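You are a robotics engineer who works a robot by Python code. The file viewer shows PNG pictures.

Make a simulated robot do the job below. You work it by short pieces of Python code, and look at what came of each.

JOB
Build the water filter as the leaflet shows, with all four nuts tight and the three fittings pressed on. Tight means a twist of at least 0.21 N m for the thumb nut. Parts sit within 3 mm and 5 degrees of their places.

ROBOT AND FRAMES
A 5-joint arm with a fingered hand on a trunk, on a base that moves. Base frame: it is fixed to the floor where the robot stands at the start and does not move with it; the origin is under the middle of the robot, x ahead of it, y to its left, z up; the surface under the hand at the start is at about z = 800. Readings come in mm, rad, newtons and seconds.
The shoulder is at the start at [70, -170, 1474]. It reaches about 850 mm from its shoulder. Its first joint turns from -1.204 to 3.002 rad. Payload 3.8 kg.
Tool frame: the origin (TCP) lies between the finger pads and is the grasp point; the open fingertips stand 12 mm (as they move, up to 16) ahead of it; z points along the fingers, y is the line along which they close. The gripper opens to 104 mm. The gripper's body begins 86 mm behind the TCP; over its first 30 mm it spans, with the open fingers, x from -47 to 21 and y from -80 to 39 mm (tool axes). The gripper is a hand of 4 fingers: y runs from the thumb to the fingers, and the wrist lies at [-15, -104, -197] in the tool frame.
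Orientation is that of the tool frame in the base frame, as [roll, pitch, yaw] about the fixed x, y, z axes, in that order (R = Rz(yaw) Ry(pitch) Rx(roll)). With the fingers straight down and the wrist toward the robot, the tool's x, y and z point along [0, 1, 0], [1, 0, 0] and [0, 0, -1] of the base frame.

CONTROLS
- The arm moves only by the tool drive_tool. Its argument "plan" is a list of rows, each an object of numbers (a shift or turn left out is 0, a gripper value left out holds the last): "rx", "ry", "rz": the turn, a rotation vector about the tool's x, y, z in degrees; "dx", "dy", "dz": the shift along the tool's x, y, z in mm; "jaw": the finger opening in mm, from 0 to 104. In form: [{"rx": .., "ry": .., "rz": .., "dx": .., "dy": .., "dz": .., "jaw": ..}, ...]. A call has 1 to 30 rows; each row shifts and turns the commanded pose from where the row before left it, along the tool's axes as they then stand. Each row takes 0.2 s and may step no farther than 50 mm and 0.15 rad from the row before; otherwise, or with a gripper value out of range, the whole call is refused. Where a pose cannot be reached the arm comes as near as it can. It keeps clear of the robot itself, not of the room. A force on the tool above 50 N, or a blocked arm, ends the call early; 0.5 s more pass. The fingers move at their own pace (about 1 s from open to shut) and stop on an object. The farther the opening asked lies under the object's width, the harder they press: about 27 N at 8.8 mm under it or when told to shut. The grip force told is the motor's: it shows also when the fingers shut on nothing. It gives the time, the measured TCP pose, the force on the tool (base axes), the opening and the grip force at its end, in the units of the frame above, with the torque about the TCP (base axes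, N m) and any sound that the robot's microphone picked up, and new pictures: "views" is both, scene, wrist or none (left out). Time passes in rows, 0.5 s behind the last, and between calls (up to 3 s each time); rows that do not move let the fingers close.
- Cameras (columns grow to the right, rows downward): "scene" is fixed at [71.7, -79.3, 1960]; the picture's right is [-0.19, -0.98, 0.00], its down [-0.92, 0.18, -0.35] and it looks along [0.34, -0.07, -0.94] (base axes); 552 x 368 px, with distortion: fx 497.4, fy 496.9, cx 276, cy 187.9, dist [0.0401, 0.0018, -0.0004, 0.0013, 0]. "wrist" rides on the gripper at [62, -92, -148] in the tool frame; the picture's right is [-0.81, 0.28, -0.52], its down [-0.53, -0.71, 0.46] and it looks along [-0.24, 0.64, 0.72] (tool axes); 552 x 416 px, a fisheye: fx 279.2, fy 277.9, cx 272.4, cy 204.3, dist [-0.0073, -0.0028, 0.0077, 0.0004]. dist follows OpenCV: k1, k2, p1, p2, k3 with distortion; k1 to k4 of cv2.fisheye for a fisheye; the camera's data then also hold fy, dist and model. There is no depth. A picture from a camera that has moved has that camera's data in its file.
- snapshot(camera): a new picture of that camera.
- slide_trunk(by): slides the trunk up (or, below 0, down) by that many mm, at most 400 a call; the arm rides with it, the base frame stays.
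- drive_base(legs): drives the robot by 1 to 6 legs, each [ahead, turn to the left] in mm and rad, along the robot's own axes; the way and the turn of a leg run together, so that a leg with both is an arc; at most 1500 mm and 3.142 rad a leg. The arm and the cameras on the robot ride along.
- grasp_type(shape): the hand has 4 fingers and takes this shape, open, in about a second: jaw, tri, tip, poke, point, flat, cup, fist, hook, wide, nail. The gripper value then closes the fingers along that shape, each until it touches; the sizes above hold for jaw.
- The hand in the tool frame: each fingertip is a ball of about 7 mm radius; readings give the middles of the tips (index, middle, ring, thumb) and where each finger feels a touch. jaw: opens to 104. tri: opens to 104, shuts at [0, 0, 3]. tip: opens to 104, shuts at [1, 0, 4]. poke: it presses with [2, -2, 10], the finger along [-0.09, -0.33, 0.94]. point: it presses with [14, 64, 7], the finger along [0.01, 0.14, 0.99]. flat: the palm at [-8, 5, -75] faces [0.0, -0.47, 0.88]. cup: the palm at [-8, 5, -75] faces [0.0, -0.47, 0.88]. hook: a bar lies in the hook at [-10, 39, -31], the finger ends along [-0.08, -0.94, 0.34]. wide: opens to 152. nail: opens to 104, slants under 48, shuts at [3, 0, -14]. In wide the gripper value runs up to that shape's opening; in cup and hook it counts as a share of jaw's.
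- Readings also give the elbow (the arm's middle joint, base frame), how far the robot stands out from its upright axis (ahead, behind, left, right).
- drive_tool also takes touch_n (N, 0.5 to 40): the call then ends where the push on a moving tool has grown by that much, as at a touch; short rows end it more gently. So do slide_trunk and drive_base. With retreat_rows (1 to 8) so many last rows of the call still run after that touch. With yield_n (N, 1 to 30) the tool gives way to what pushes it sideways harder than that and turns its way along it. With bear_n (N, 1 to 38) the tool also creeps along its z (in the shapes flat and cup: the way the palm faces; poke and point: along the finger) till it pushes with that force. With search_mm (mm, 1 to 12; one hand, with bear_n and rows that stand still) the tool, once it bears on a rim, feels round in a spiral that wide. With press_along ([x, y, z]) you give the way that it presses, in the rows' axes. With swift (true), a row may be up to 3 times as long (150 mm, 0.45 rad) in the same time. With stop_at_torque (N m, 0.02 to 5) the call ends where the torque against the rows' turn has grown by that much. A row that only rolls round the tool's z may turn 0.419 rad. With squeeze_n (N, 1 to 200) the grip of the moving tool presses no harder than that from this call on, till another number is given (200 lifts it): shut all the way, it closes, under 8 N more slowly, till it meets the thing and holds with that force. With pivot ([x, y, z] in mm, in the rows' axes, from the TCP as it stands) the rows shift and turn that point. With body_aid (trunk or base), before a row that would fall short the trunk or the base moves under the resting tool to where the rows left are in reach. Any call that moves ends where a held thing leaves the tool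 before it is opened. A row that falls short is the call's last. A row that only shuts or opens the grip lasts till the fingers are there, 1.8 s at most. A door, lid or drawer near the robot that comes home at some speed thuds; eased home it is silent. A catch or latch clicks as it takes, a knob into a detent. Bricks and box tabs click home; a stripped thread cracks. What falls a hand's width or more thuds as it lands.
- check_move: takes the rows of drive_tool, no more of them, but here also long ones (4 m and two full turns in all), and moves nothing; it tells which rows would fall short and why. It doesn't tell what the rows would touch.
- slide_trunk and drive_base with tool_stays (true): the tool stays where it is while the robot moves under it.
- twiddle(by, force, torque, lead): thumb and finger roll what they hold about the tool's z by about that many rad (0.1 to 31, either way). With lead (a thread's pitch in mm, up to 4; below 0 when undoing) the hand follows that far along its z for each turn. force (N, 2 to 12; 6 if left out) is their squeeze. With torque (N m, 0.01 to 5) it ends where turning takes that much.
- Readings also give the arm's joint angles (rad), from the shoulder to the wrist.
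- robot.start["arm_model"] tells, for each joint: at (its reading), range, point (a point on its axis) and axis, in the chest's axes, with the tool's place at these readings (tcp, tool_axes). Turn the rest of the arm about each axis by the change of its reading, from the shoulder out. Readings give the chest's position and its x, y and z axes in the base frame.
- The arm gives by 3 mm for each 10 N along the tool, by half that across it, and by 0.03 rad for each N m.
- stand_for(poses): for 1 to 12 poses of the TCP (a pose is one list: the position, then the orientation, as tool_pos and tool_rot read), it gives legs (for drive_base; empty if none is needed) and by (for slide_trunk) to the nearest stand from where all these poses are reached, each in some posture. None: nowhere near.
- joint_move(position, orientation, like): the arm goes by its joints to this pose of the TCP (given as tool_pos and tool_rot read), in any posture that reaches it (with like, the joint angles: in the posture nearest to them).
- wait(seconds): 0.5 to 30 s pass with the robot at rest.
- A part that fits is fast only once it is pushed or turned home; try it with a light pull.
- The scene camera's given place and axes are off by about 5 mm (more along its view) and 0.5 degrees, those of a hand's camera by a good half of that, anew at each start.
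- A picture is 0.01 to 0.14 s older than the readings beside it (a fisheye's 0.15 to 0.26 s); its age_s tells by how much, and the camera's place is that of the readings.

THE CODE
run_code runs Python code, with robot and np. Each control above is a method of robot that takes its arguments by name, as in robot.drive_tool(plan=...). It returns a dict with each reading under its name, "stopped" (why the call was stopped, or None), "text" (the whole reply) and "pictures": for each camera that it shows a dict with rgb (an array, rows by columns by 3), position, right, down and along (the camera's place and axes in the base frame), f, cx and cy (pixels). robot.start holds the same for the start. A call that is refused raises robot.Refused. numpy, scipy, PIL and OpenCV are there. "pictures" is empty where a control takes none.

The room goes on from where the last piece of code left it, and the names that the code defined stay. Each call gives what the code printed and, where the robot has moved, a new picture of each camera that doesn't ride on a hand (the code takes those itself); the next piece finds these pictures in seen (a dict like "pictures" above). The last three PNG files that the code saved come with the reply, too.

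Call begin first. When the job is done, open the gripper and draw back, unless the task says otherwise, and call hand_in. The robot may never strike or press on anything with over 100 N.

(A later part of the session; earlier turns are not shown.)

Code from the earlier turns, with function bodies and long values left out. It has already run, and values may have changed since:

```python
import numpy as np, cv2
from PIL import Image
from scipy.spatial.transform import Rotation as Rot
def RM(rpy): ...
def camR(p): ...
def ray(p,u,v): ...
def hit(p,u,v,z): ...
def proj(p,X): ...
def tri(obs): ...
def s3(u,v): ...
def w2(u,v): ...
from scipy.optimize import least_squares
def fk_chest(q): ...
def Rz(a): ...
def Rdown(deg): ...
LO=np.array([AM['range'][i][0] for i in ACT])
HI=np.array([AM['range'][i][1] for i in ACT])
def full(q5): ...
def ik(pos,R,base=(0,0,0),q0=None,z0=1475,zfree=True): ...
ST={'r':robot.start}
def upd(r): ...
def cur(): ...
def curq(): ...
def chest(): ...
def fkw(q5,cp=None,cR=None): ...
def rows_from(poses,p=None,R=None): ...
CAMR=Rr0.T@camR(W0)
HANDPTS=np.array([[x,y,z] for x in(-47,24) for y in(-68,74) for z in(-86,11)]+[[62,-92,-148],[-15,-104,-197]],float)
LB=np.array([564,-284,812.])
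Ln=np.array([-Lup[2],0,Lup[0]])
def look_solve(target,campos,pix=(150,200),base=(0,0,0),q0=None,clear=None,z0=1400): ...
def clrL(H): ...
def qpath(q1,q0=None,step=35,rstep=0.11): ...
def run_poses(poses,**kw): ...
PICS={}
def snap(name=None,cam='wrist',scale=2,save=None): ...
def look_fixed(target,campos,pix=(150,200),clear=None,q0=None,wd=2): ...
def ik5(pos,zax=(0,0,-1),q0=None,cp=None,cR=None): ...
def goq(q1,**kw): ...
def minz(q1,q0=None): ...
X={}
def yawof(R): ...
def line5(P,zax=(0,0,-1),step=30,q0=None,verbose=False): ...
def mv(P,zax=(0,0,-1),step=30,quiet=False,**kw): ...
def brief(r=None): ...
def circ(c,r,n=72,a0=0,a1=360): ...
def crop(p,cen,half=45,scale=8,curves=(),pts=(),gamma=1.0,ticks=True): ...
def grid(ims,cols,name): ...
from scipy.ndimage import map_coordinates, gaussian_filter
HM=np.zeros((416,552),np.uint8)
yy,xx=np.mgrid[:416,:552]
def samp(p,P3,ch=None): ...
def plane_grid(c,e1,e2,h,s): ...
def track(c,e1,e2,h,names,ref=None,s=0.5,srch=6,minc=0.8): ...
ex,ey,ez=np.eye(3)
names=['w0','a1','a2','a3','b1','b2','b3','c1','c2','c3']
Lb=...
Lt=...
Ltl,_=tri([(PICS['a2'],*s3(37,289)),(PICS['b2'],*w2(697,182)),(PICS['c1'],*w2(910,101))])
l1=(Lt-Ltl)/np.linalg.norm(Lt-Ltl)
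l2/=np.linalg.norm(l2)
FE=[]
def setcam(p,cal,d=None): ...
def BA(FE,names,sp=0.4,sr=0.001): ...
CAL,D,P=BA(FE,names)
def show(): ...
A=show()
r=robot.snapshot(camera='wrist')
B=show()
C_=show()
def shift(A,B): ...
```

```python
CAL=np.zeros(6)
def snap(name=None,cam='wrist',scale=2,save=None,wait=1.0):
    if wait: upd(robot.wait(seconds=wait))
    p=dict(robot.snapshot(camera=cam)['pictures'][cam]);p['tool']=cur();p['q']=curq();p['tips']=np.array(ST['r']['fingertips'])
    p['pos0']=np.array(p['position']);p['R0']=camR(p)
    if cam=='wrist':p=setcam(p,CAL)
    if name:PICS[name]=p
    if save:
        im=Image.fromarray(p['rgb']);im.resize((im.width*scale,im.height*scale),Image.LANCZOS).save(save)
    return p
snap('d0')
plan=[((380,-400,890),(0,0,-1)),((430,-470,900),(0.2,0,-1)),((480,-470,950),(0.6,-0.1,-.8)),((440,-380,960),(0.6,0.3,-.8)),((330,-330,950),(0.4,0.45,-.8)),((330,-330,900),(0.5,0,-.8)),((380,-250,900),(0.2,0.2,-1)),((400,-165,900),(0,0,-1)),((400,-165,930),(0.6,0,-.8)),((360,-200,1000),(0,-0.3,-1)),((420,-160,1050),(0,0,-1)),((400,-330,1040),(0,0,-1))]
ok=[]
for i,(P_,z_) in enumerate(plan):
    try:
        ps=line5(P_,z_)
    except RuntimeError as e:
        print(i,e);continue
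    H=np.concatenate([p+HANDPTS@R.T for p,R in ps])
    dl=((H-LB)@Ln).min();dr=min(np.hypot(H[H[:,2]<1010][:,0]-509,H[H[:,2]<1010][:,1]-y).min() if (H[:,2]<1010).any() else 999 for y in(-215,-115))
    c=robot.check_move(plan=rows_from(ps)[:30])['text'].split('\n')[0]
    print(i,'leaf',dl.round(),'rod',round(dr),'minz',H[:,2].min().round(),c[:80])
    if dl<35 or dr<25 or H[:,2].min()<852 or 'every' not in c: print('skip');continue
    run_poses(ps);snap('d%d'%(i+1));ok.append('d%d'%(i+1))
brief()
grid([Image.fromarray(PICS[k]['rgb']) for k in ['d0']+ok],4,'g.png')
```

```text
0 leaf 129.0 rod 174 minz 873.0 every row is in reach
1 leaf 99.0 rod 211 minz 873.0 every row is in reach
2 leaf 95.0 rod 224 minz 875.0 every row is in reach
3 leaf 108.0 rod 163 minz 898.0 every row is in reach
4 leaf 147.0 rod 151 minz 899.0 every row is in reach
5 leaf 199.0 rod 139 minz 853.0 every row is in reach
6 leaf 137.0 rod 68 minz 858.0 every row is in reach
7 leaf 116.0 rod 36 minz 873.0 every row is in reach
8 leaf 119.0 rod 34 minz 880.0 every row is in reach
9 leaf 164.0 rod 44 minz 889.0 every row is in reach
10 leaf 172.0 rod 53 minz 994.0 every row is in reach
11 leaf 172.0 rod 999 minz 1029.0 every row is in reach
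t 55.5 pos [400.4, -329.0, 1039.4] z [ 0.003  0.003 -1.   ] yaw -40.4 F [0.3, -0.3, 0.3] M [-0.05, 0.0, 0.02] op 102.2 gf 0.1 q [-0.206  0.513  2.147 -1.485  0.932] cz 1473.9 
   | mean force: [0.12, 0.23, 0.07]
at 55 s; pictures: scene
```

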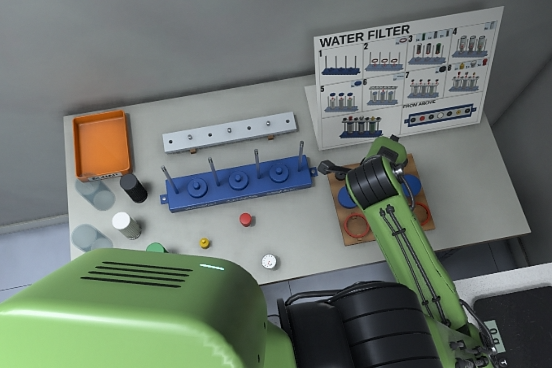

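```python
names2=['d0']+ok
grid([Image.fromarray(PICS[k]['rgb']) for k in names2[1:]],3,'g2.png')
for k in names2:
    p=PICS[k];pp,RR=p['tool']
    print(k,RR.T@(p['pos0']-pp),np.degrees(Rot.from_matrix(CAMR.T@RR.T@p['R0']).as_rotvec()))
for f_,p_ in zip(FE,P):
    if f_[0] in X:X[f_[0]]=p_
def features(names):
    FE=[]
    for a in np.arange(30,420,36):
        for b in np.arange(30,290,36):
            c=Lb+a*l1+b*l2
            im,m=samp(PICS['b1'],plane_grid(c,l1,l2,16,.5));g=im.mean(-1);gy,gx=np.gradient(gaussian_filter(g,2))
            ev=np.linalg.eigvalsh(np.cov(np.c_[gx.ravel(),gy.ravel()].T))[0]
            if ev<0.8:continue
            o=track(c,l1,l2,16,names)
            if len(o)>=3:FE.append(('L',c,o))
    for n,h in [('h1',8),('h2',8),('h3',8),('h4',8),('nut1',7),('nut2',7),('nut3',7),('nut4',7),('gauge',14)]:
        o=track(X[n],ex,ey,h,names,srch=4,minc=.7)
        if len(o)>=2:FE.append((n,X[n],o))
    for y in (55,20,-45,-85,-145,-185):
        c=np.array([472,y,819.]);o=track(c,ey,ez,11,names,srch=5,minc=.7)
        if len(o)>=3:FE.append(('txt',c,o))
    # wood grain and table corner
    for n,c in [('tab',np.array([509,-252,805.])),('bc1',np.array([508,-283,811.])),('bc2',np.array([310,-283,811.])),('blk',np.array([326,-319,815.])),('blk2',np.array([326,-393,815.]))]:
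        o=track(c,ex,ey,8,names,srch=6,minc=.8)
        if len(o)>=3:FE.append((n,c,o))
    return FE
FE=features(names2);print(len(FE))
CAL1,D,P=BA(FE,names2)
print(D)
for f_,p_ in zip(FE,P):
    if f_[0]!='L':print(f_[0],p_,len(f_[2]))
```

```text
d0 [  61.376  -92.479 -149.776] [0.004 0.038 0.138]
d1 [  63.096  -92.32  -148.921] [-0.037  0.115  0.108]
d2 [  61.727  -91.039 -146.793] [-0.119  0.031  0.094]
d3 [  60.541  -92.004 -148.908] [-0.028  0.025  0.192]
d4 [  61.489  -93.34  -149.089] [ 0.124 -0.106  0.089]
d5 [  62.743  -92.221 -150.101] [-0.03   0.052  0.071]
d6 [  61.231  -92.626 -148.054] [-0.125  0.063  0.09 ]
d7 [  60.936  -92.461 -148.748] [-0.027  0.196 -0.002]
d8 [  61.092  -92.717 -148.084] [ 0.029 -0.054  0.091]
d9 [  60.798  -91.978 -150.028] [-0.002 -0.041  0.102]
d10 [  60.759  -93.486 -148.374] [-0.075  0.154  0.07 ]
d11 [  62.865  -93.798 -148.634] [ 0.023  0.175 -0.075]
d12 [  60.612  -93.37  -148.414] [-0.012  0.071 -0.048]
80
rms px 0.08504094903100434 med 0.026308325751926986 cal [-2.124  0.31   6.881  2.073  2.663 -1.387] sd [0.687 0.529 0.541 1.157 0.991 1.124]
[[-0.509 -0.205 -1.173 -1.056  1.13   0.345]
 [-0.005 -0.227 -0.287 -0.027 -0.296 -1.812]
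 [-0.213 -0.109  1.382 -0.626 -0.157  0.709]
 [-0.297  0.764 -0.101 -0.624  0.446  0.349]
 [ 0.068 -0.385 -0.287  0.127  0.936 -1.407]
 [ 0.956  0.09  -0.386 -0.242 -0.036  0.308]
 [ 0.147 -0.364  0.15   0.169 -0.096 -0.341]
 [ 0.785  0.352  0.366  2.081 -0.311  1.073]
 [-1.012  0.792  0.373 -0.072 -0.079 -0.037]
 [ 0.253 -0.256 -0.077 -0.185  0.043 -0.06 ]
 [-0.419  1.209  0.332  0.902 -0.305  0.663]
 [-0.016 -0.239 -0.255 -0.285  0.245 -0.104]
 [ 0.386  0.008  0.212  0.58  -1.477 -1.159]]
h1 [649.896  82.337 825.287] 3
h2 [651.856 -16.797 825.854] 4
h3 [ 651.818 -119.277  826.754] 4
h4 [ 652.486 -219.068  826.857] 4
nut1 [ 484.974 -317.547  826.341] 5
nut2 [ 485.549 -373.461  826.304] 4
nut3 [ 489.404 -419.241  826.599] 4
nut4 [ 489.538 -467.797  826.397] 4
gauge [ 306.814 -101.151  830.373] 4
txt [473.47   49.75  820.897] 3
txt [473.147  15.821 821.242] 4
txt [472.802 -47.571 821.66 ] 5
txt [473.063 -86.345 821.332] 6
txt [ 472.712 -144.934  821.583] 5
txt [ 472.855 -183.73   821.6  ] 5
tab [ 507.424 -256.289  805.166] 4
bc1 [ 511.373 -286.37   804.259] 6
bc2 [ 312.869 -285.562  804.533] 5
at 55 s; pictures: g2.png
```

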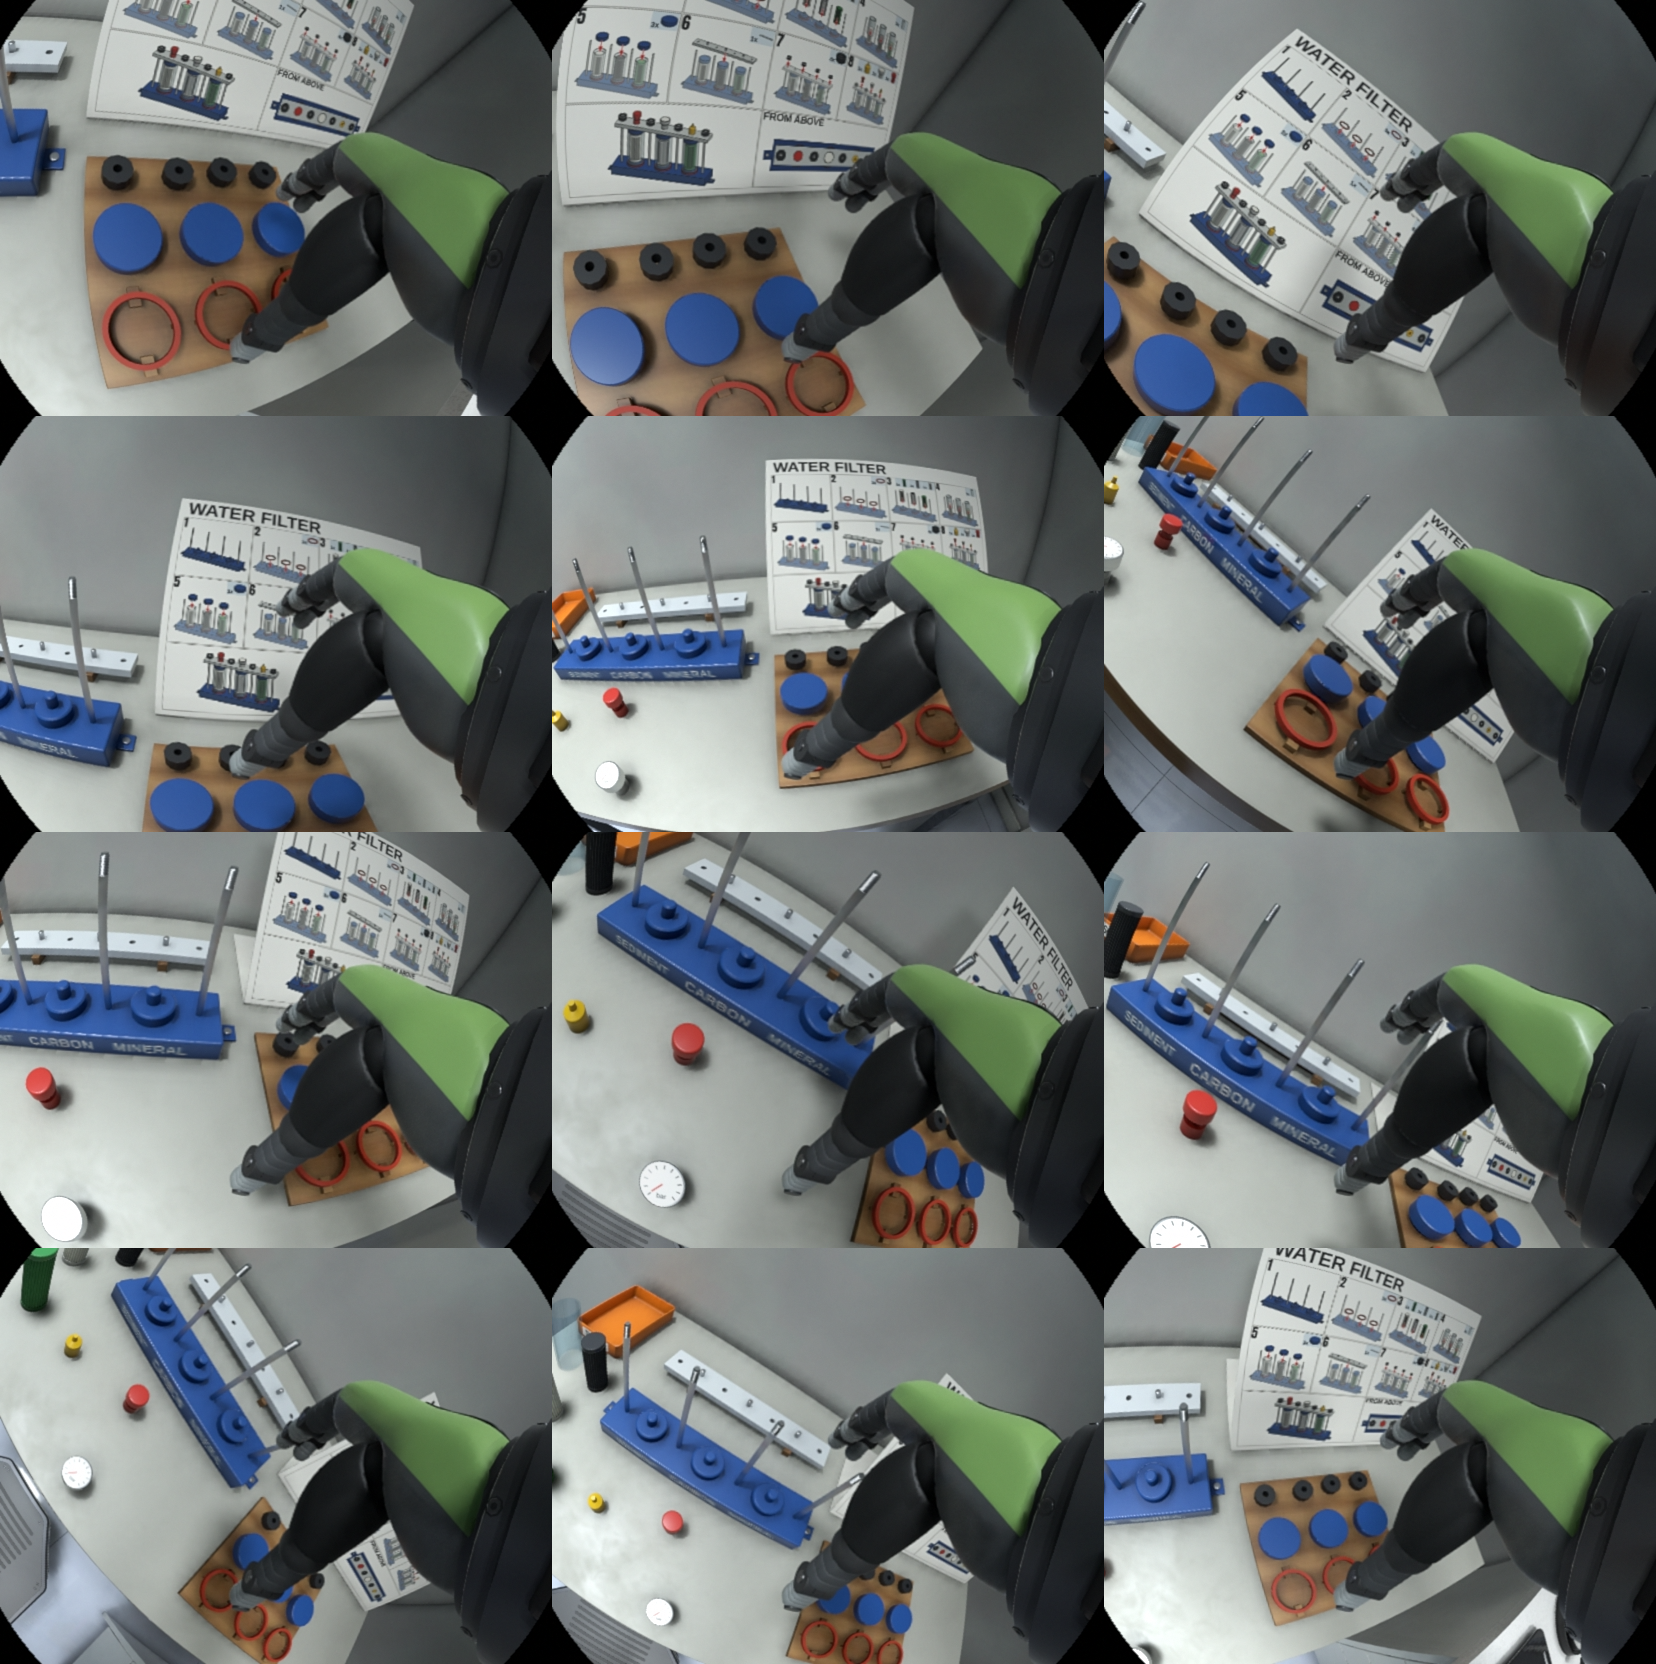

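```python
CAL=CAL1.copy()
for j,k in enumerate(names2):
    PICS[k]=setcam(PICS[k],CAL,np.r_[D[j,:3],D[j,3:]/1000])
CT=np.mean([PICS[k]['tool'][1].T@(PICS[k]['position']-PICS[k]['tool'][0]) for k in names2],0)
CR=Rot.from_matrix([PICS[k]['tool'][1].T@camR(PICS[k]) for k in names2]).mean().as_matrix()
print(CT,CR)
for j,k in enumerate(names2):
    p=PICS[k];pp,RR=p['tool'];pv=p['position']-camR(p)@CR.T@CT
    print(k,'tool reading - visual',pp-pv,np.degrees(Rot.from_matrix(RR@(camR(p)@CR.T).T).as_rotvec()))
def toolcam(p):
    q=dict(p);q['position']=CT;q['right'],q['down'],q['along']=CR.T;return q
def ball(p,c,r,n=40):
    d=c-p['position'];d=d/np.linalg.norm(d);a=np.cross(d,[0.1,0.2,1]);a/=np.linalg.norm(a);b=np.cross(d,a);t=np.linspace(0,2*np.pi,n)
    return c+r*(np.cos(t)[:,None]*a+np.sin(t)[:,None]*b)
p=toolcam(PICS['d2']);tp=p['tips'];print(tp)
cv=[ball(p,t,7) for t in tp]
p2=toolcam(PICS['d12'])
grid([crop(p,tp[0],40,8,cv),crop(p,tp[3],40,8,cv),crop(p2,tp[0],40,8,cv),crop(p2,tp[3],40,8,cv)],2,'g.png')
```

```text
[  61.494  -88.945 -142.551] [[-0.809 -0.535 -0.245]
 [ 0.275 -0.712  0.647]
 [-0.52   0.456  0.722]]
d0 tool reading - visual [0.549 0.507 0.157] [ 0.018 -0.015  0.002]
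d1 tool reading - visual [-0.875 -0.589  0.07 ] [0.04  0.024 0.16 ]
d2 tool reading - visual [-1.25   0.965  0.439] [-0.031 -0.054 -0.002]
d3 tool reading - visual [-0.002  0.161 -0.29 ] [-0.082 -0.008 -0.021]
d4 tool reading - visual [ 0.529 -0.014  0.303] [-0.053  0.077 -0.089]
d5 tool reading - visual [-0.974 -0.279 -1.383] [ 0.016 -0.005 -0.024]
d6 tool reading - visual [-0.402  1.008  0.639] [-0.012 -0.063  0.095]
d7 tool reading - visual [-0.626  0.355 -0.214] [ 0.037 -0.004 -0.026]
d8 tool reading - visual [ 1.119 -0.628  0.439] [-0.098 -0.005 -0.065]
d9 tool reading - visual [-0.022  0.785 -1.158] [-0.039 -0.032 -0.081]
d10 tool reading - visual [ 0.893  0.056 -0.43 ] [0.03  0.07  0.015]
d11 tool reading - visual [ 1.001 -0.66   0.122] [ 0.187  0.049 -0.075]
d12 tool reading - visual [0.784 0.291 0.113] [ 0.027  0.017 -0.023]
[[  7.6  57.9   3.4]
 [ -9.3  59.    4.2]
 [-25.   -7.6 -55.1]
 [ -0.3 -59.6   1.3]]
at 55 s; pictures: g.png
```

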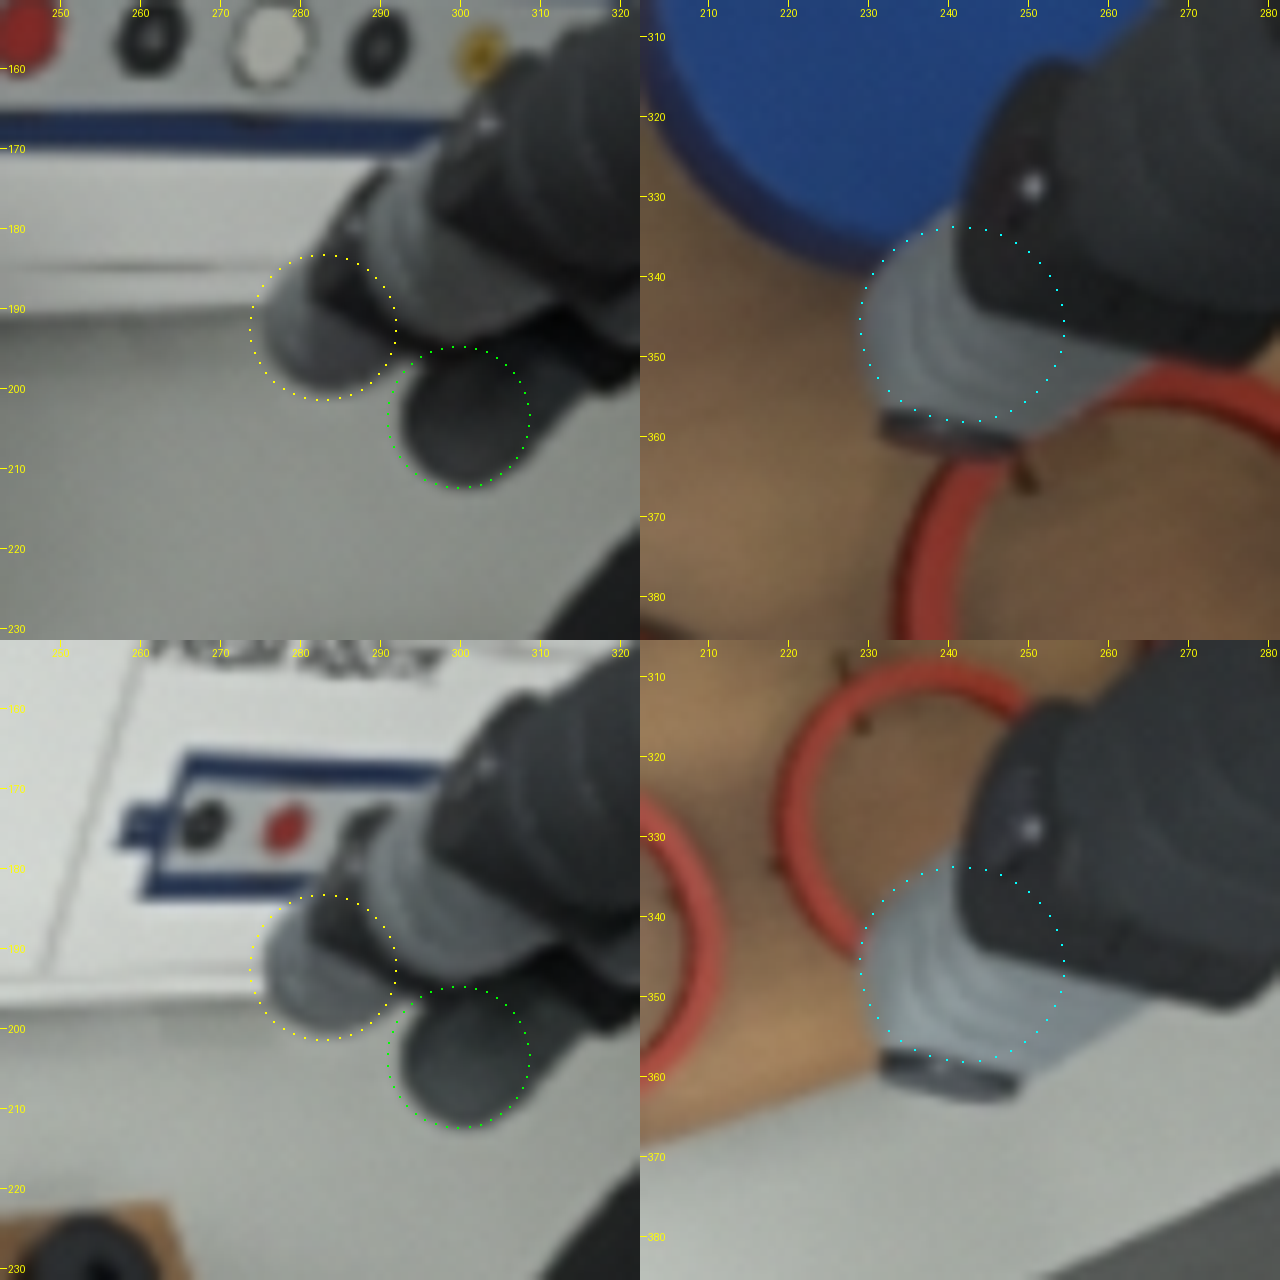

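```python
def sil(p,c,r,z0,z1,n=48,parts='tbs',inner=False):
    """silhouette of an upright cylinder: list of (angle, height fraction)"""
    o=p['position'];d=o[:2]-np.array(c[:2]);D_=np.linalg.norm(d);a=np.arctan2(d[1],d[0])
    b=np.arccos(min(1,r/D_)) if D_>r else 0
    out=[]
    for t in np.linspace(0,2*np.pi,n,endpoint=False):
        near=abs((t-a+np.pi)%(2*np.pi)-np.pi)<b
        if inner:
            if near and 't' in parts: out.append((t,1))
            if not near and 'b' in parts: out.append((t,0))
        else:
            if not near and 't' in parts:out.append((t,1))
            if near and 'n' in parts:out.append((t,1))
            if near and 'b' in parts:out.append((t,0))
    if 's' in parts and b>0 and not inner:
        m=max(1,int((z1-z0)/4))
        for s in(-1,1):
            for h in (np.arange(m)+.5)/m: out.append((a+s*b,h))
    return np.array(out).reshape(-1,2)
def cylpts(S,x,y,r,z0,z1): return np.c_[x+r*np.cos(S[:,0]),y+r*np.sin(S[:,0]),z0+(z1-z0)*S[:,1]]
def chan(p,mode):
    a=p['rgb'].astype(np.float32)
    if mode=='red': return ((a[...,0]-a[...,1])/(a.sum(-1)+30)*300)[...,None]
    if mode=='blue': return ((a[...,2]-a[...,0])/(a.sum(-1)+30)*300)[...,None]
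    return a
def find_edges(p,P3,T3,mode='rgb',w=3,thr=4,mask=HM,sign=0):
    uv=proj(p,P3);t=proj(p,P3+T3*0.2)-uv;t/=np.linalg.norm(t,axis=1)[:,None]+1e-12;n=np.c_[t[:,1],-t[:,0]]
    s=np.arange(-w-.5,w+.51,.25);A=chan(p,mode);pr=0
    for o in(-.7,0,.7):
        Q=uv[:,None]+s[None,:,None]*n[:,None]+o*t[:,None]
        pr=pr+np.stack([map_coordinates(A[...,c],[Q[...,1],Q[...,0]],order=3,mode='nearest') for c in range(A.shape[2])],-1)/3
    g=np.linalg.norm(pr[:,4:]-pr[:,:-4],axis=-1)/np.sqrt(A.shape[2]);ss=s[2:-2]
    j=(g*np.exp(-(ss/(w*1.3))**2)).argmax(1);ii=np.arange(len(j));jj=np.clip(j,1,len(ss)-2)
    den=g[ii,jj-1]-2*g[ii,jj]+g[ii,jj+1];off=ss[jj]+np.clip(np.where(den<0,.125*(g[ii,jj-1]-g[ii,jj+1])/np.minimum(den,-1e-6),0),-.5,.5)
    okk=(g[ii,j]>thr)&(j>0)&(j<len(ss)-1)
    if mask is not None: okk&=map_coordinates(mask,[uv[:,1],uv[:,0]],order=0,cval=1)==0
    return uv+off[:,None]*n,n,okk
def fitcyl(pics,par,free,mode='rgb',parts='tbs',ws=(4,2.5,1.5),thr=5,rin=None,mask=HM,quiet=False):
    """par: x,y,r,z0,z1[,rin]"""
    par=np.array(par,float);free=list(free)
    for w_ in ws:
        dat=[]
        for p in pics:
            if (np.r_[par[:2],par[4]]-p['position'])@p['along']<40:continue
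            for inn in ([0,1] if len(par)>5 else [0]):
                r=par[5] if inn else par[2]
                S=sil(p,par,r,par[3],par[4],n=int(max(16,min(90,r*3))),parts=parts,inner=inn)
                if not len(S):continue
                P3=cylpts(S,par[0],par[1],r,par[3],par[4])
                T3=np.where(((S[:,1]==0)|(S[:,1]==1))[:,None],np.c_[-np.sin(S[:,0]),np.cos(S[:,0]),0*S[:,0]],ez)
                e,n,okk=find_edges(p,P3,T3,mode,w_,thr,mask)
                if okk.sum()>3:dat.append((p,S[okk],e[okk],n[okk],inn))
        def f(x):
            q=par.copy();q[free]=x
            return np.concatenate([((proj(p,cylpts(S,q[0],q[1],q[5] if inn else q[2],q[3],q[4]))-e)*n).sum(1) for p,S,e,n,inn in dat])
        s=least_squares(f,par[free],loss='cauchy',f_scale=.4);par[free]=s.x
    if not quiet:print(par,'n',len(s.fun),'views',len(dat),'med',np.median(abs(s.fun)).round(2))
    return par
def cylcv(q): return [circ((q[0],q[1],q[4]),q[2]),circ((q[0],q[1],q[3]),q[2])]+([circ((q[0],q[1],q[4]),q[5])] if len(q)>5 else [])
DP=[PICS[k] for k in names2]
G={}
for i,y in enumerate((-322,-396,-470)):
    G['ring%d'%(i+1)]=fitcyl(DP,[352,y,29,814,819,24],range(6),'red',ws=(5,3,2,1.5))
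for i,y in enumerate((-322,-396,-470)):
    G['cap%d'%(i+1)]=fitcyl(DP,[425,y,29,816,825],range(5),'blue',ws=(5,3,2,1.5))
for i,(x,y) in enumerate([(485,-317),(485.5,-373),(489,-419),(489.5,-468)]):
    G['nut%d'%(i+1)]=fitcyl(DP,[x,y,14,810,826],range(5),'rgb',ws=(4,3,2,1.5))
for i,y in enumerate((82,-18,-118,-218)):
    G['rod%d'%(i+1)]=fitcyl(DP,[511,y,4,845,990],range(3),'rgb',parts='s',ws=(4,3,2,1.5))
for i,y in enumerate((32,-68,-168)):
    G['boss%d'%(i+1)]=fitcyl(DP,[511,y,23,835,846],range(5),'rgb',parts='nbs',ws=(4,3,2,1.5),thr=3)
    G['sp%d'%(i+1)]=fitcyl(DP,[511,y,7.5,846,859],range(5),'rgb',parts='nbs',ws=(3,2,1.5),thr=3)
grid([crop(PICS['d0'],np.r_[G['ring1'][:2],818],50,6,cylcv(G['ring1'])),crop(PICS['d6'],np.r_[G['ring1'][:2],818],50,6,cylcv(G['ring1'])),crop(PICS['d6'],np.r_[G['cap1'][:2],820],50,6,cylcv(G['cap1'])+cylcv(G['nut1'])),
 crop(PICS['d7'],np.r_[G['boss3'][:2],845],50,6,cylcv(G['boss3'])+cylcv(G['sp3'])),crop(PICS['d8'],np.r_[G['boss2'][:2],845],50,6,cylcv(G['boss2'])+cylcv(G['sp2'])),crop(PICS['d2'],np.r_[G['nut2'][:2],820],50,6,cylcv(G['nut2'])+cylcv(G['nut3']),gamma=.6)],3,'g.png')
```

```text
[ 353.075 -321.803   29.752  816.464  820.292   24.414] n 1201 views 19 med 0.25
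[ 353.025 -395.744   29.945  817.027  820.413   24.384] n 954 views 20 med 0.24
[ 353.153 -469.548   29.647  816.992  820.277   23.896] n 783 views 14 med 0.26
[ 425.148 -321.372   27.334  813.997  827.884] n 826 views 13 med 0.31
[ 425.023 -395.175   27.45   815.306  828.046] n 696 views 10 med 0.29
[ 425.4   -469.078   27.38   815.005  827.158] n 650 views 10 med 0.26
[ 487.034 -315.124   14.341  813.775  826.325] n 483 views 11 med 0.17
[ 487.622 -372.701   14.302  813.447  826.208] n 405 views 11 med 0.16
[ 491.775 -420.146   14.309  813.453  826.199] n 317 views 8 med 0.18
[ 491.355 -470.005   14.326  813.475  826.162] n 339 views 8 med 0.15
[511.831  84.271   3.832 845.    990.   ] n 283 views 6 med 0.17
[512.67  -15.072   3.837 845.    990.   ] n 447 views 7 med 0.15
[ 513.    -115.104    3.828  845.     990.   ] n 562 views 10 med 0.14
[ 512.871 -215.195    3.805  845.     990.   ] n 519 views 11 med 0.15
[512.704  34.942  23.748 829.974 841.771] n 454 views 7 med 0.16
[512.767  34.967   7.496 844.284 858.127] n 168 views 6 med 0.15
[512.542 -65.174  23.744 830.089 841.946] n 527 views 9 med 0.18
[512.914 -65.135   7.622 844.217 858.047] n 190 views 7 med 0.18
[ 512.666 -165.104   23.935  830.33   842.21 ] n 688 views 10 med 0.13
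[ 512.922 -165.185    7.605  844.279  858.248] n 259 views 10 med 0.16
at 55 s; pictures: g.png
```

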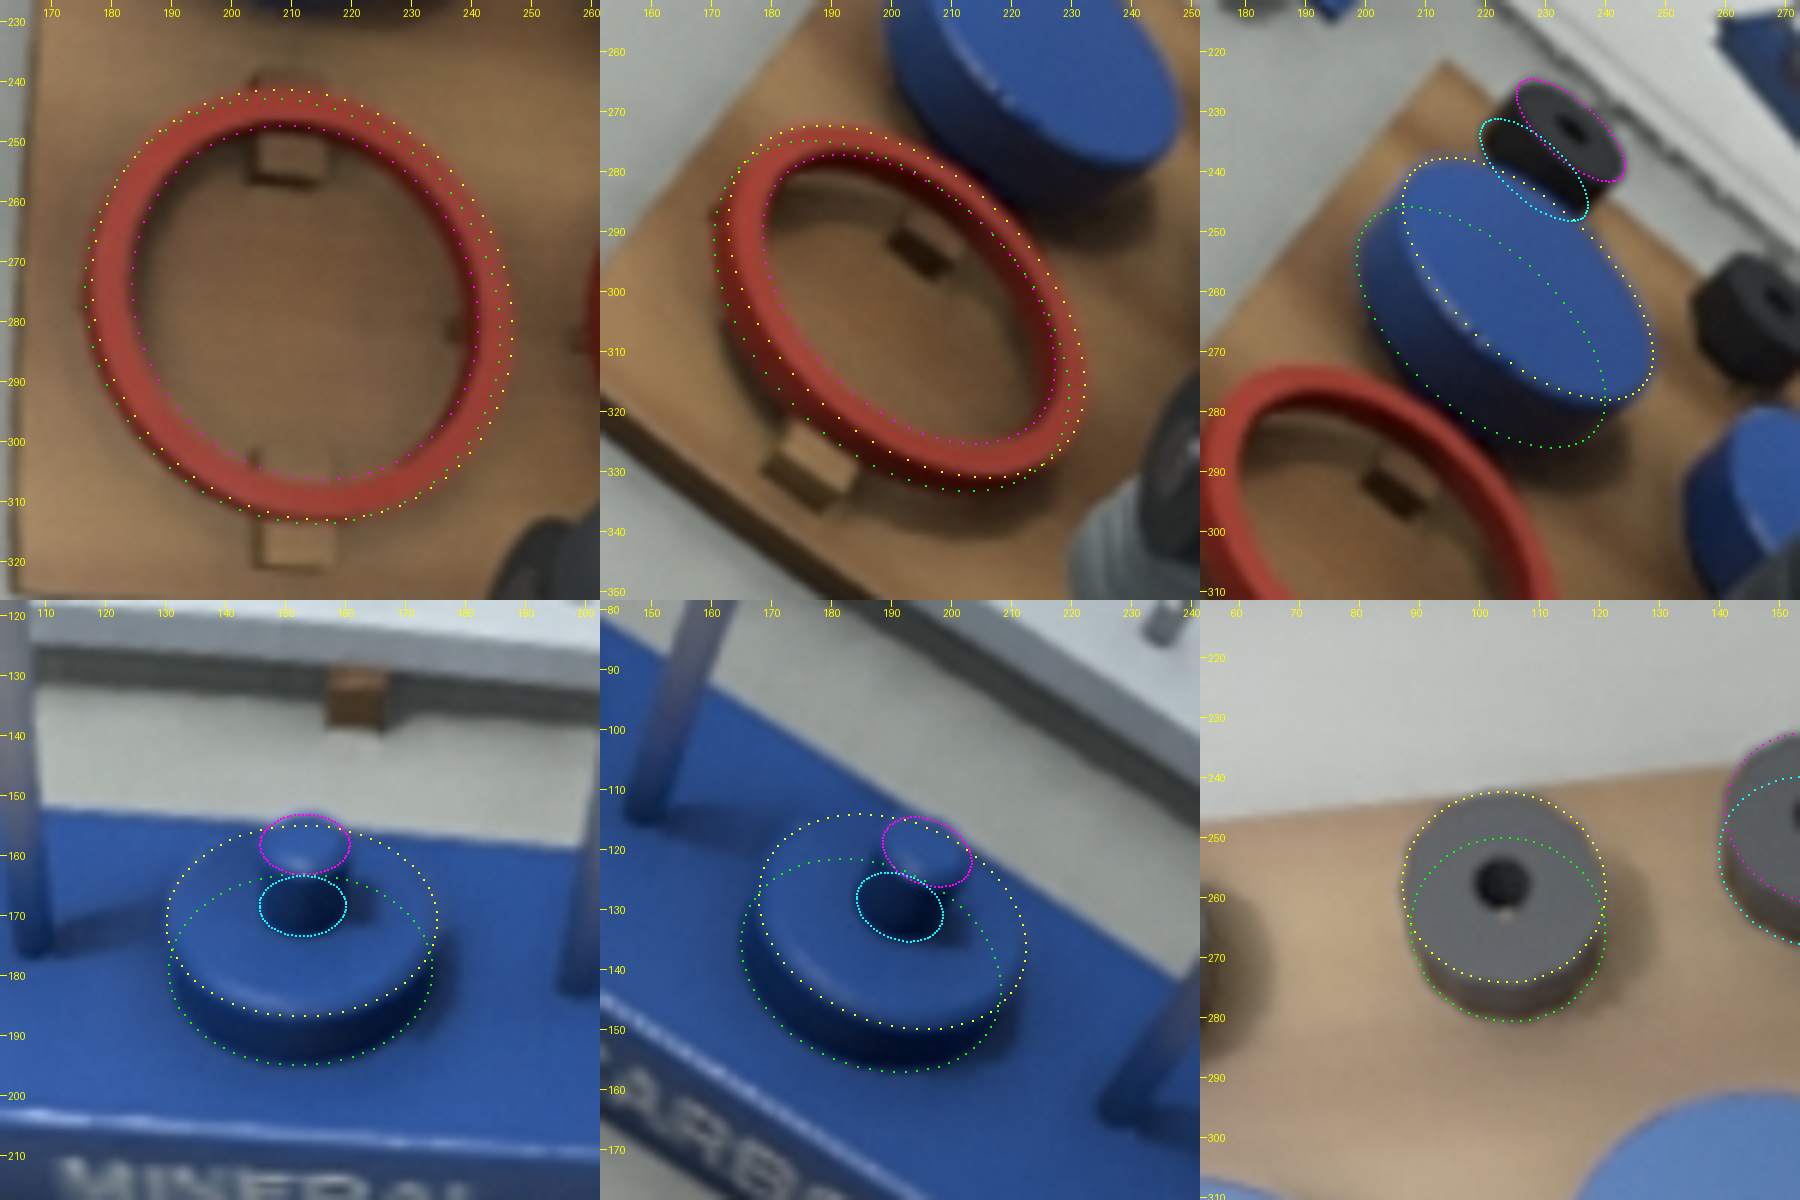

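```python
mv((420,-170,1060))
ps=line5((560,-154,1450),(0.7,0,0.7),verbose=True)
print(robot.check_move(plan=rows_from(ps)[:30])['text'],len(ps))
run_poses(ps);upd(robot.drive_tool(plan=[dict(jaw=60)]));brief()
s=snap('hs',cam='scene');pp,RR=cur();print(ST['r']['fingertips'])
d=pp+RR@[0,0,-80]-s['position'];print(RR.T@d/np.linalg.norm(d))
def tl(a,b,n=40): return pp+np.linspace(a,b,n)@RR.T
cv=[tl([-46,0,10],[-46,0,-150]),tl([46,0,10],[46,0,-150]),tl([0,0,10],[0,0,-150]),tl([-46,0,-86],[46,0,-86])]+[ball(s,pp+RR@np.array(t),7) for t in ST['r']['fingertips']]
crop(s,pp+RR@[0,0,-70],110,5,cv,gamma=.7).save('g.png')
```

```text
t 57.3 pos [418.9, -170.7, 1060.4] z [-0.002 -0.003 -1.   ] yaw -3.0 F [-0.2, -0.3, 0.2] M [0.03, -0.01, 0.02] op 102.2 gf 0.0 q [-0.124  0.049  2.25  -1.482  0.073] cz 1473.9 
end q [ 0.363 -0.006  1.558  1.081  0.005] yaw -179.18628127587777
every row is in reach
fingertips at the last pose, as now bent (base frame): [[500.0, -149.0, 1393.0], [500.0, -166.0, 1394.0], [472.0, -183.0, 1311.0], [546.0, -160.0, 1284.0]] 42
t 67.9 pos [560.9, -152.4, 1450.1] z [ 0.71  -0.002  0.704] yaw -179.2 F [0.2, 0.7, -0.3] M [0.0, -0.03, 0.02] op 59.1 gf 0.0 q [ 0.361 -0.007  1.562  1.073  0.003] cz 1473.1 
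   | mean force: [0.07, 0.1, 0.21]
[[9.2, 35.6, 3.2], [-8.8, 36.6, 4.2], [-25.0, -7.6, -55.1], [0.0, -37.9, 2.7]]
[-0.111 -0.986 -0.127]
at 69 s; pictures: scene, g.png
```

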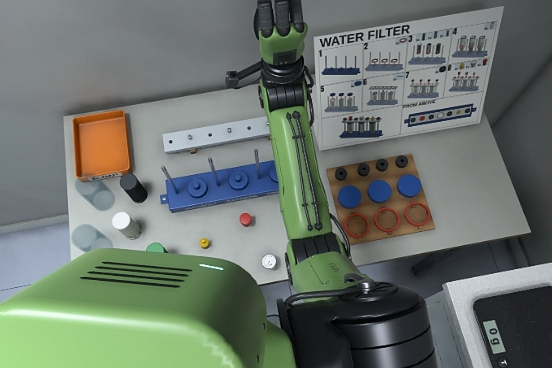

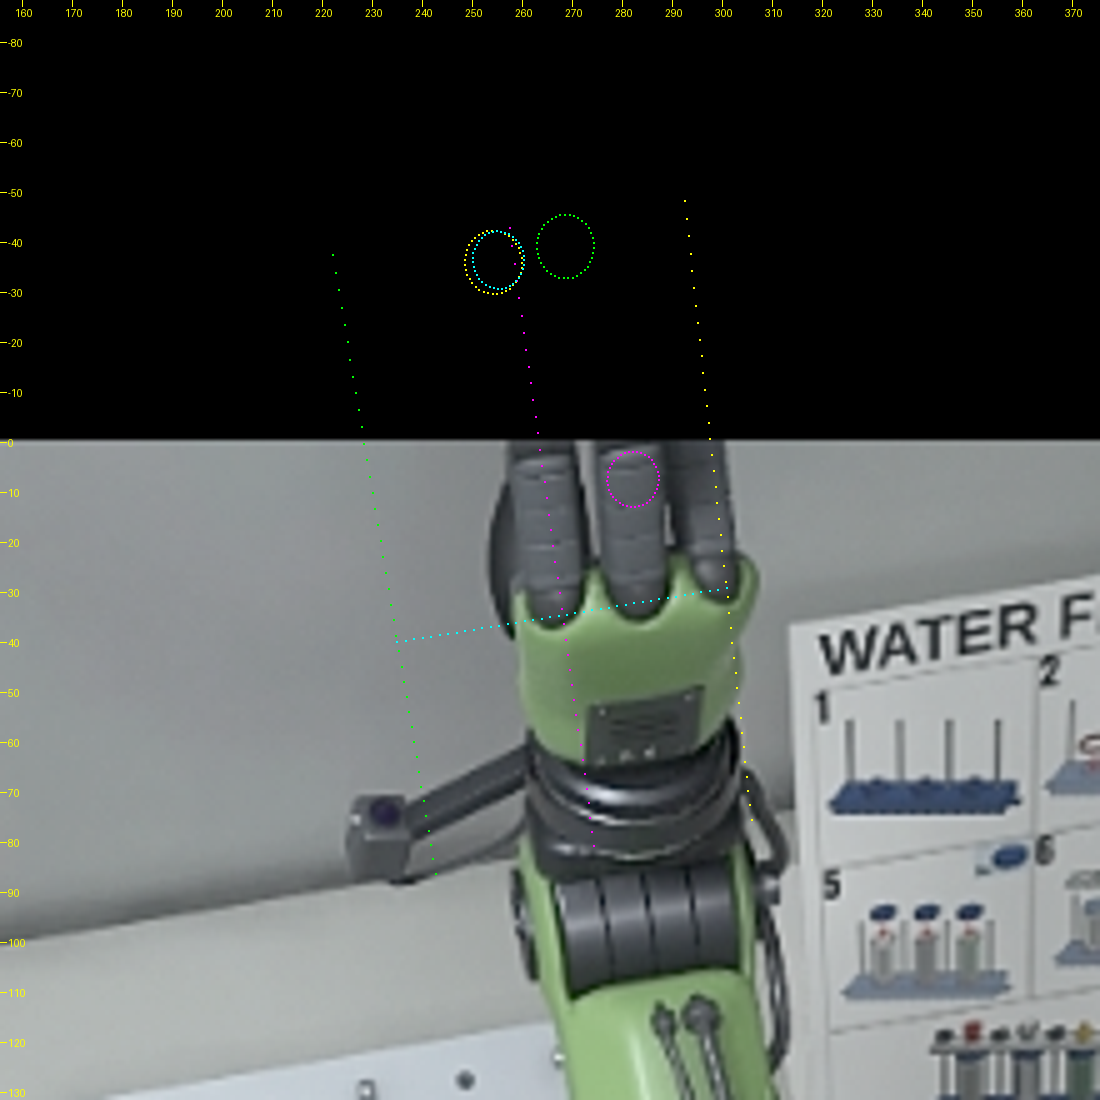

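```python
def seg(a,b,n=30):
    a=np.array(a,float);b=np.array(b,float);t=(np.arange(n)+.5)/n;return a+t[:,None]*(b-a),np.tile((b-a)/np.linalg.norm(b-a),(n,1))
def fitline(pics,a,b,dirs,mode='rgb',n=40,cond=None,thr=6):
    a=np.array(a,float);b=np.array(b,float);dirs=np.array(dirs,float)
    for w_ in(5,3,1.5):
        dat=[]
        for p in pics:
            if cond and not cond(p):continue
            P3,T3=seg(a,b,n);e,nn,okk=find_edges(p,P3,T3,mode,w_,thr)
            if okk.sum()>3:dat.append((p,P3[okk],e[okk],nn[okk]))
        s=least_squares(lambda x:np.concatenate([((proj(p,P3+x@dirs)-e)*nn).sum(1) for p,P3,e,nn in dat]),np.zeros(len(dirs)),loss='cauchy',f_scale=.4)
        a=a+s.x@dirs;b=b+s.x@dirs
    print(a,b,len(s.fun),len(dat),np.median(abs(s.fun)).round(2));return a,b
E_far=fitline(DP,(553,-230,829),(553,100,829),[ex,ez])
E_front=fitline(DP,(473,-230,800.5),(473,100,800.5),[ex,ez])
E_right=fitline(DP,(478,-240,829),(548,-240,829),[ey,ez],n=14,cond=lambda p:p['position'][1]>-235)
E_left=fitline(DP,(478,110,829),(548,110,829),[ey],n=14)
print(fitline(DP,(560,-280,800),(560,-280,800.1),[ex]) if 0 else '')
HOLD=dict(pt=np.zeros(3),g=np.array([0,0,1.]))
def sethold(pt=(0,0,0),tilt=0,pitch=0,g=None):
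    HOLD['pt']=np.array(pt,float)
    g=np.array([np.tan(np.radians(tilt)),np.tan(np.radians(pitch)),1.]) if g is None else np.array(g,float)
    HOLD['g']=g/np.linalg.norm(g)
def ik5(pos,zax=(0,0,-1),q0=None,cp=None,cR=None,Ro=None):
    if q0 is None:q0=curq()
    zax=np.array(zax,float);zax/=np.linalg.norm(zax)
    if Ro is None:Ro=np.eye(3)
    def f(x):
        p,R,_=fkw(x,cp,cR);R=Ro@R;return np.r_[(p+R@HOLD['pt']-pos)/100,R@HOLD['g']-zax,1e-4*(x-q0)]
    s=least_squares(f,np.clip(q0,LO+1e-3,HI-1e-3),bounds=(LO,HI))
    return s.x,np.linalg.norm(s.fun[:3])*100,np.degrees(np.linalg.norm(s.fun[3:6])),yawof(fkw(s.x,cp,cR)[1])
def at(): 
    p,R=cur();return p+R@HOLD['pt']
def line5(P,zax=(0,0,-1),step=30,q0=None,verbose=False):
    p,R=cur();q=curq() if q0 is None else q0
    pm,Rm,_=fkw(curq());off=p-pm;a0=at()
    P=np.array(P,float);zax=np.array(zax,float);zax/=np.linalg.norm(zax);z0=R@HOLD['g']
    n=max(1,int(np.ceil(np.linalg.norm(P-a0)/step)),int(np.ceil(np.linalg.norm(zax-z0)/0.08)))
    while True:
        out=[];qq=q.copy();lR=R;ok=True
        for t in np.arange(1,n+1)/n:
            pt=a0+(P-a0)*t;zt=z0+(zax-z0)*t
            qq,e,a,y=ik5(pt-off,zt,qq)
            if e>1 or a>.5: raise RuntimeError(f'no IK at {pt} {e} {a} {qq}')
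            Rt=fkw(qq)[1]
            if np.linalg.norm(Rot.from_matrix(lR.T@Rt).as_rotvec())>0.13: ok=False;break
            out.append((pt-Rt@HOLD['pt'],Rt));lR=Rt
        if ok:break
        n+=max(1,n//3)
        if n>150: raise RuntimeError('jump')
    if verbose:print('end q',qq,'yaw',y)
    return out
def test(P,base=(0,0,0),cz=1474):
    q,e,a,y=ik5(np.array(P,float),q0=np.array([-0.2,0.3,1.6,-0.8,0.4]),cp=np.array([base[0],base[1],cz]),cR=Rz(np.radians(base[2])))
    print(P,base,cz,'q',q,'err %.1f %.1f yaw %.1f'%(e,a,y))
sethold((0,0,3.4),6)
for b,P_ in [((0,0,0),(353,-470,819)),((0,0,0),(353,-396,819)),((0,0,0),(353,-470,880)),((0,0,0),(512.8,-165,838)),((0,0,0),(512.8,-165,930)),((0,0,0),(512.8,-165,1020)),((0,0,0),(420,-165,890)),((0,100,0),(353,-396,819)),((0,200,0),(353,-322,819)),((0,10,0),(512.8,-165,838))]:test(P_,b)
```

```text
[ 551.73  -230.     829.364] [551.73  100.    829.364] 291 11 0.17
[ 473.454 -230.     801.733] [473.454 100.    801.733] 315 10 0.15
[ 478.    -239.837  827.468] [ 548.    -239.837  827.468] 56 4 0.22
[478.    109.163 829.   ] [548.    109.163 829.   ] 80 6 0.21

(353, -470, 819) (0, 0, 0) 1474 q [-0.191  0.527  1.191 -0.553  0.777] err 0.0 0.0 yaw -33.8
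(353, -396, 819) (0, 0, 0) 1474 q [-0.264  0.44   1.351 -0.548  0.571] err 0.0 0.0 yaw -21.2
(353, -470, 880) (0, 0, 0) 1474 q [-0.28   0.616  1.49  -0.851  0.981] err 0.0 0.0 yaw -41.9
(512.8, -165, 838) (0, 0, 0) 1474 q [ 0.126  0.006  1.183 -0.656 -0.162] err 0.0 0.0 yaw 7.4
(512.8, -165, 930) (0, 0, 0) 1474 q [ 0.07   0.008  1.582 -1.    -0.16 ] err 0.0 0.0 yaw 7.3
(512.8, -165, 1020) (0, 0, 0) 1474 q [ 0.106  0.009  1.86  -1.312 -0.157] err 0.0 0.0 yaw 7.1
(420, -165, 890) (0, 0, 0) 1474 q [-0.193  0.009  1.713 -0.867 -0.158] err 0.0 0.0 yaw 7.3
(353, -396, 819) (0, 100, 0) 1474 q [-0.151  0.55   1.118 -0.559  0.845] err 0.0 0.0 yaw -39.0
(353, -322, 819) (0, 200, 0) 1474 q [-0.101  0.569  1.031 -0.566  0.908] err 0.0 0.0 yaw -44.5
(512.8, -165, 838) (0, 10, 0) 1474 q [ 0.126  0.022  1.183 -0.656 -0.136] err 0.0 0.0 yaw 6.1
at 69 s; pictures: none, as the robot has not moved
```

```python
sethold()
mv((420,-170,1060),quiet=True)
upd(robot.slide_trunk(by=-45));brief()
upd(robot.drive_tool(plan=[dict(jaw=76)]));print(ST['r']['fingertips'])
sethold((0,0,3.4),6)
mv((380,-330,930),quiet=True)
mv((353,-469.5,870));mv((353,-469.5,845));
p=snap('r3a',save='a.png');brief();print(at())
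```

```text
t 79.2 pos [421.2, -171.2, 1014.4] z [ 0.008 -0.001 -1.   ] yaw -3.7 F [0.9, 0.4, 0.0] M [-0.02, 0.0, 0.03] op 59.2 gf 0.0 q [-0.126  0.054  2.243 -1.466  0.089] cz 1429.1 
[[9.3, 44.6, 4.4], [-8.9, 44.1, 3.8], [-25.0, -7.6, -55.1], [0.1, -46.3, 3.0]]
t 83.5 pos [354.5, -468.2, 874.1] z [-0.079 -0.065 -0.995] yaw -50.3 F [0.5, -1.0, -0.6] M [0.0, 0.01, 0.03] op 75.5 gf 0.0 q [-0.288  0.654  1.628 -1.065  1.126] cz 1430.0 
t 84.2 pos [353.2, -469.8, 846.7] z [-0.07  -0.08  -0.994] yaw -43.1 F [0.2, 0.6, -0.8] M [-0.02, 0.01, 0.02] op 75.5 gf 0.0 q [-0.291  0.63   1.532 -0.895  1.012] cz 1430.1 
t 85.2 pos [353.4, -469.8, 847.0] z [-0.069 -0.078 -0.995] yaw -43.2 F [-0.2, 0.1, -0.4] M [0.02, 0.03, 0.0] op 75.5 gf 0.0 q [-0.291  0.63   1.532 -0.897  1.014] cz 1430.0 
   | mean force: [-0.17, -0.17, 0.32]
[ 353.167 -470.065  843.618]
at 85 s; pictures: scene, a.png
```

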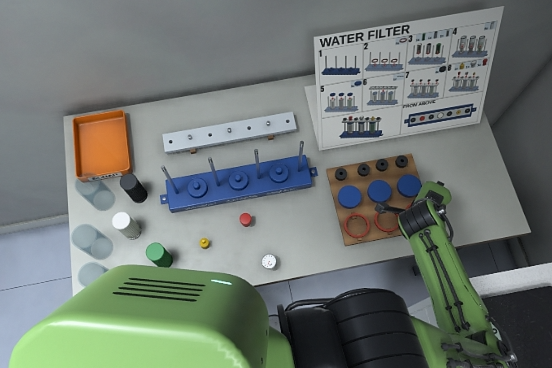

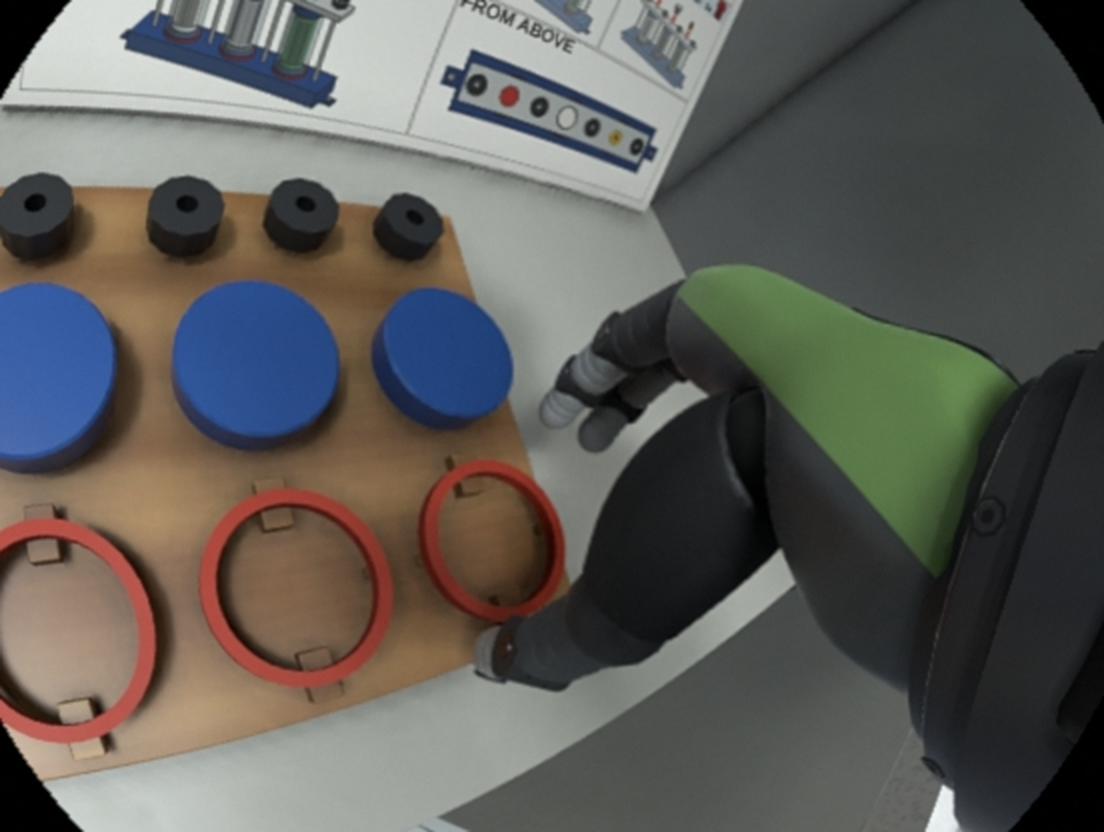

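```python
def vtool(p):
    R=camR(p)@CR.T;return p['position']-R@CT,R
def vat(p):
    t,R=vtool(p);return t+R@HOLD['pt']
def rel(d,step=30,**kw): return mv(at()+np.array(d,float),step=step,**kw)
q=fitcyl([p],G['ring3'],[0,1],'red');print(vat(p))
d=q[:2]-vat(p)[:2];print(d)
rel([d[0],d[1],826-vat(p)[2]],step=10)
p=snap('r3b');q=fitcyl([p],G['ring3'],[0,1],'red');print(vat(p))
t,R=vtool(p);print(t+p['tips']@R.T)
crop(p,np.r_[q[:2],818],70,7,cylcv(q)).save('a.png')
```

```text
[ 352.431 -468.314   29.647  816.992  820.277   23.896] n 123 views 2 med 0.38
[ 352.347 -469.075  844.444]
[0.084 0.761]
t 85.9 pos [353.3, -468.7, 829.9] z [-0.068 -0.08  -0.994] yaw -40.0 F [-0.7, -0.4, 1.4] M [-0.01, 0.02, 0.01] op 75.5 gf 0.0 q [-0.274  0.602  1.456 -0.803  0.944] cz 1430.1 
[ 353.454 -468.604   29.647  816.992  820.277   23.896] n 98 views 2 med 0.37
[ 353.602 -469.614  825.736]
[[ 393.656 -491.257  823.795]
 [ 381.688 -504.755  826.328]
 [ 335.764 -478.976  886.555]
 [ 318.209 -439.765  826.078]]
at 87 s; pictures: scene, a.png
```

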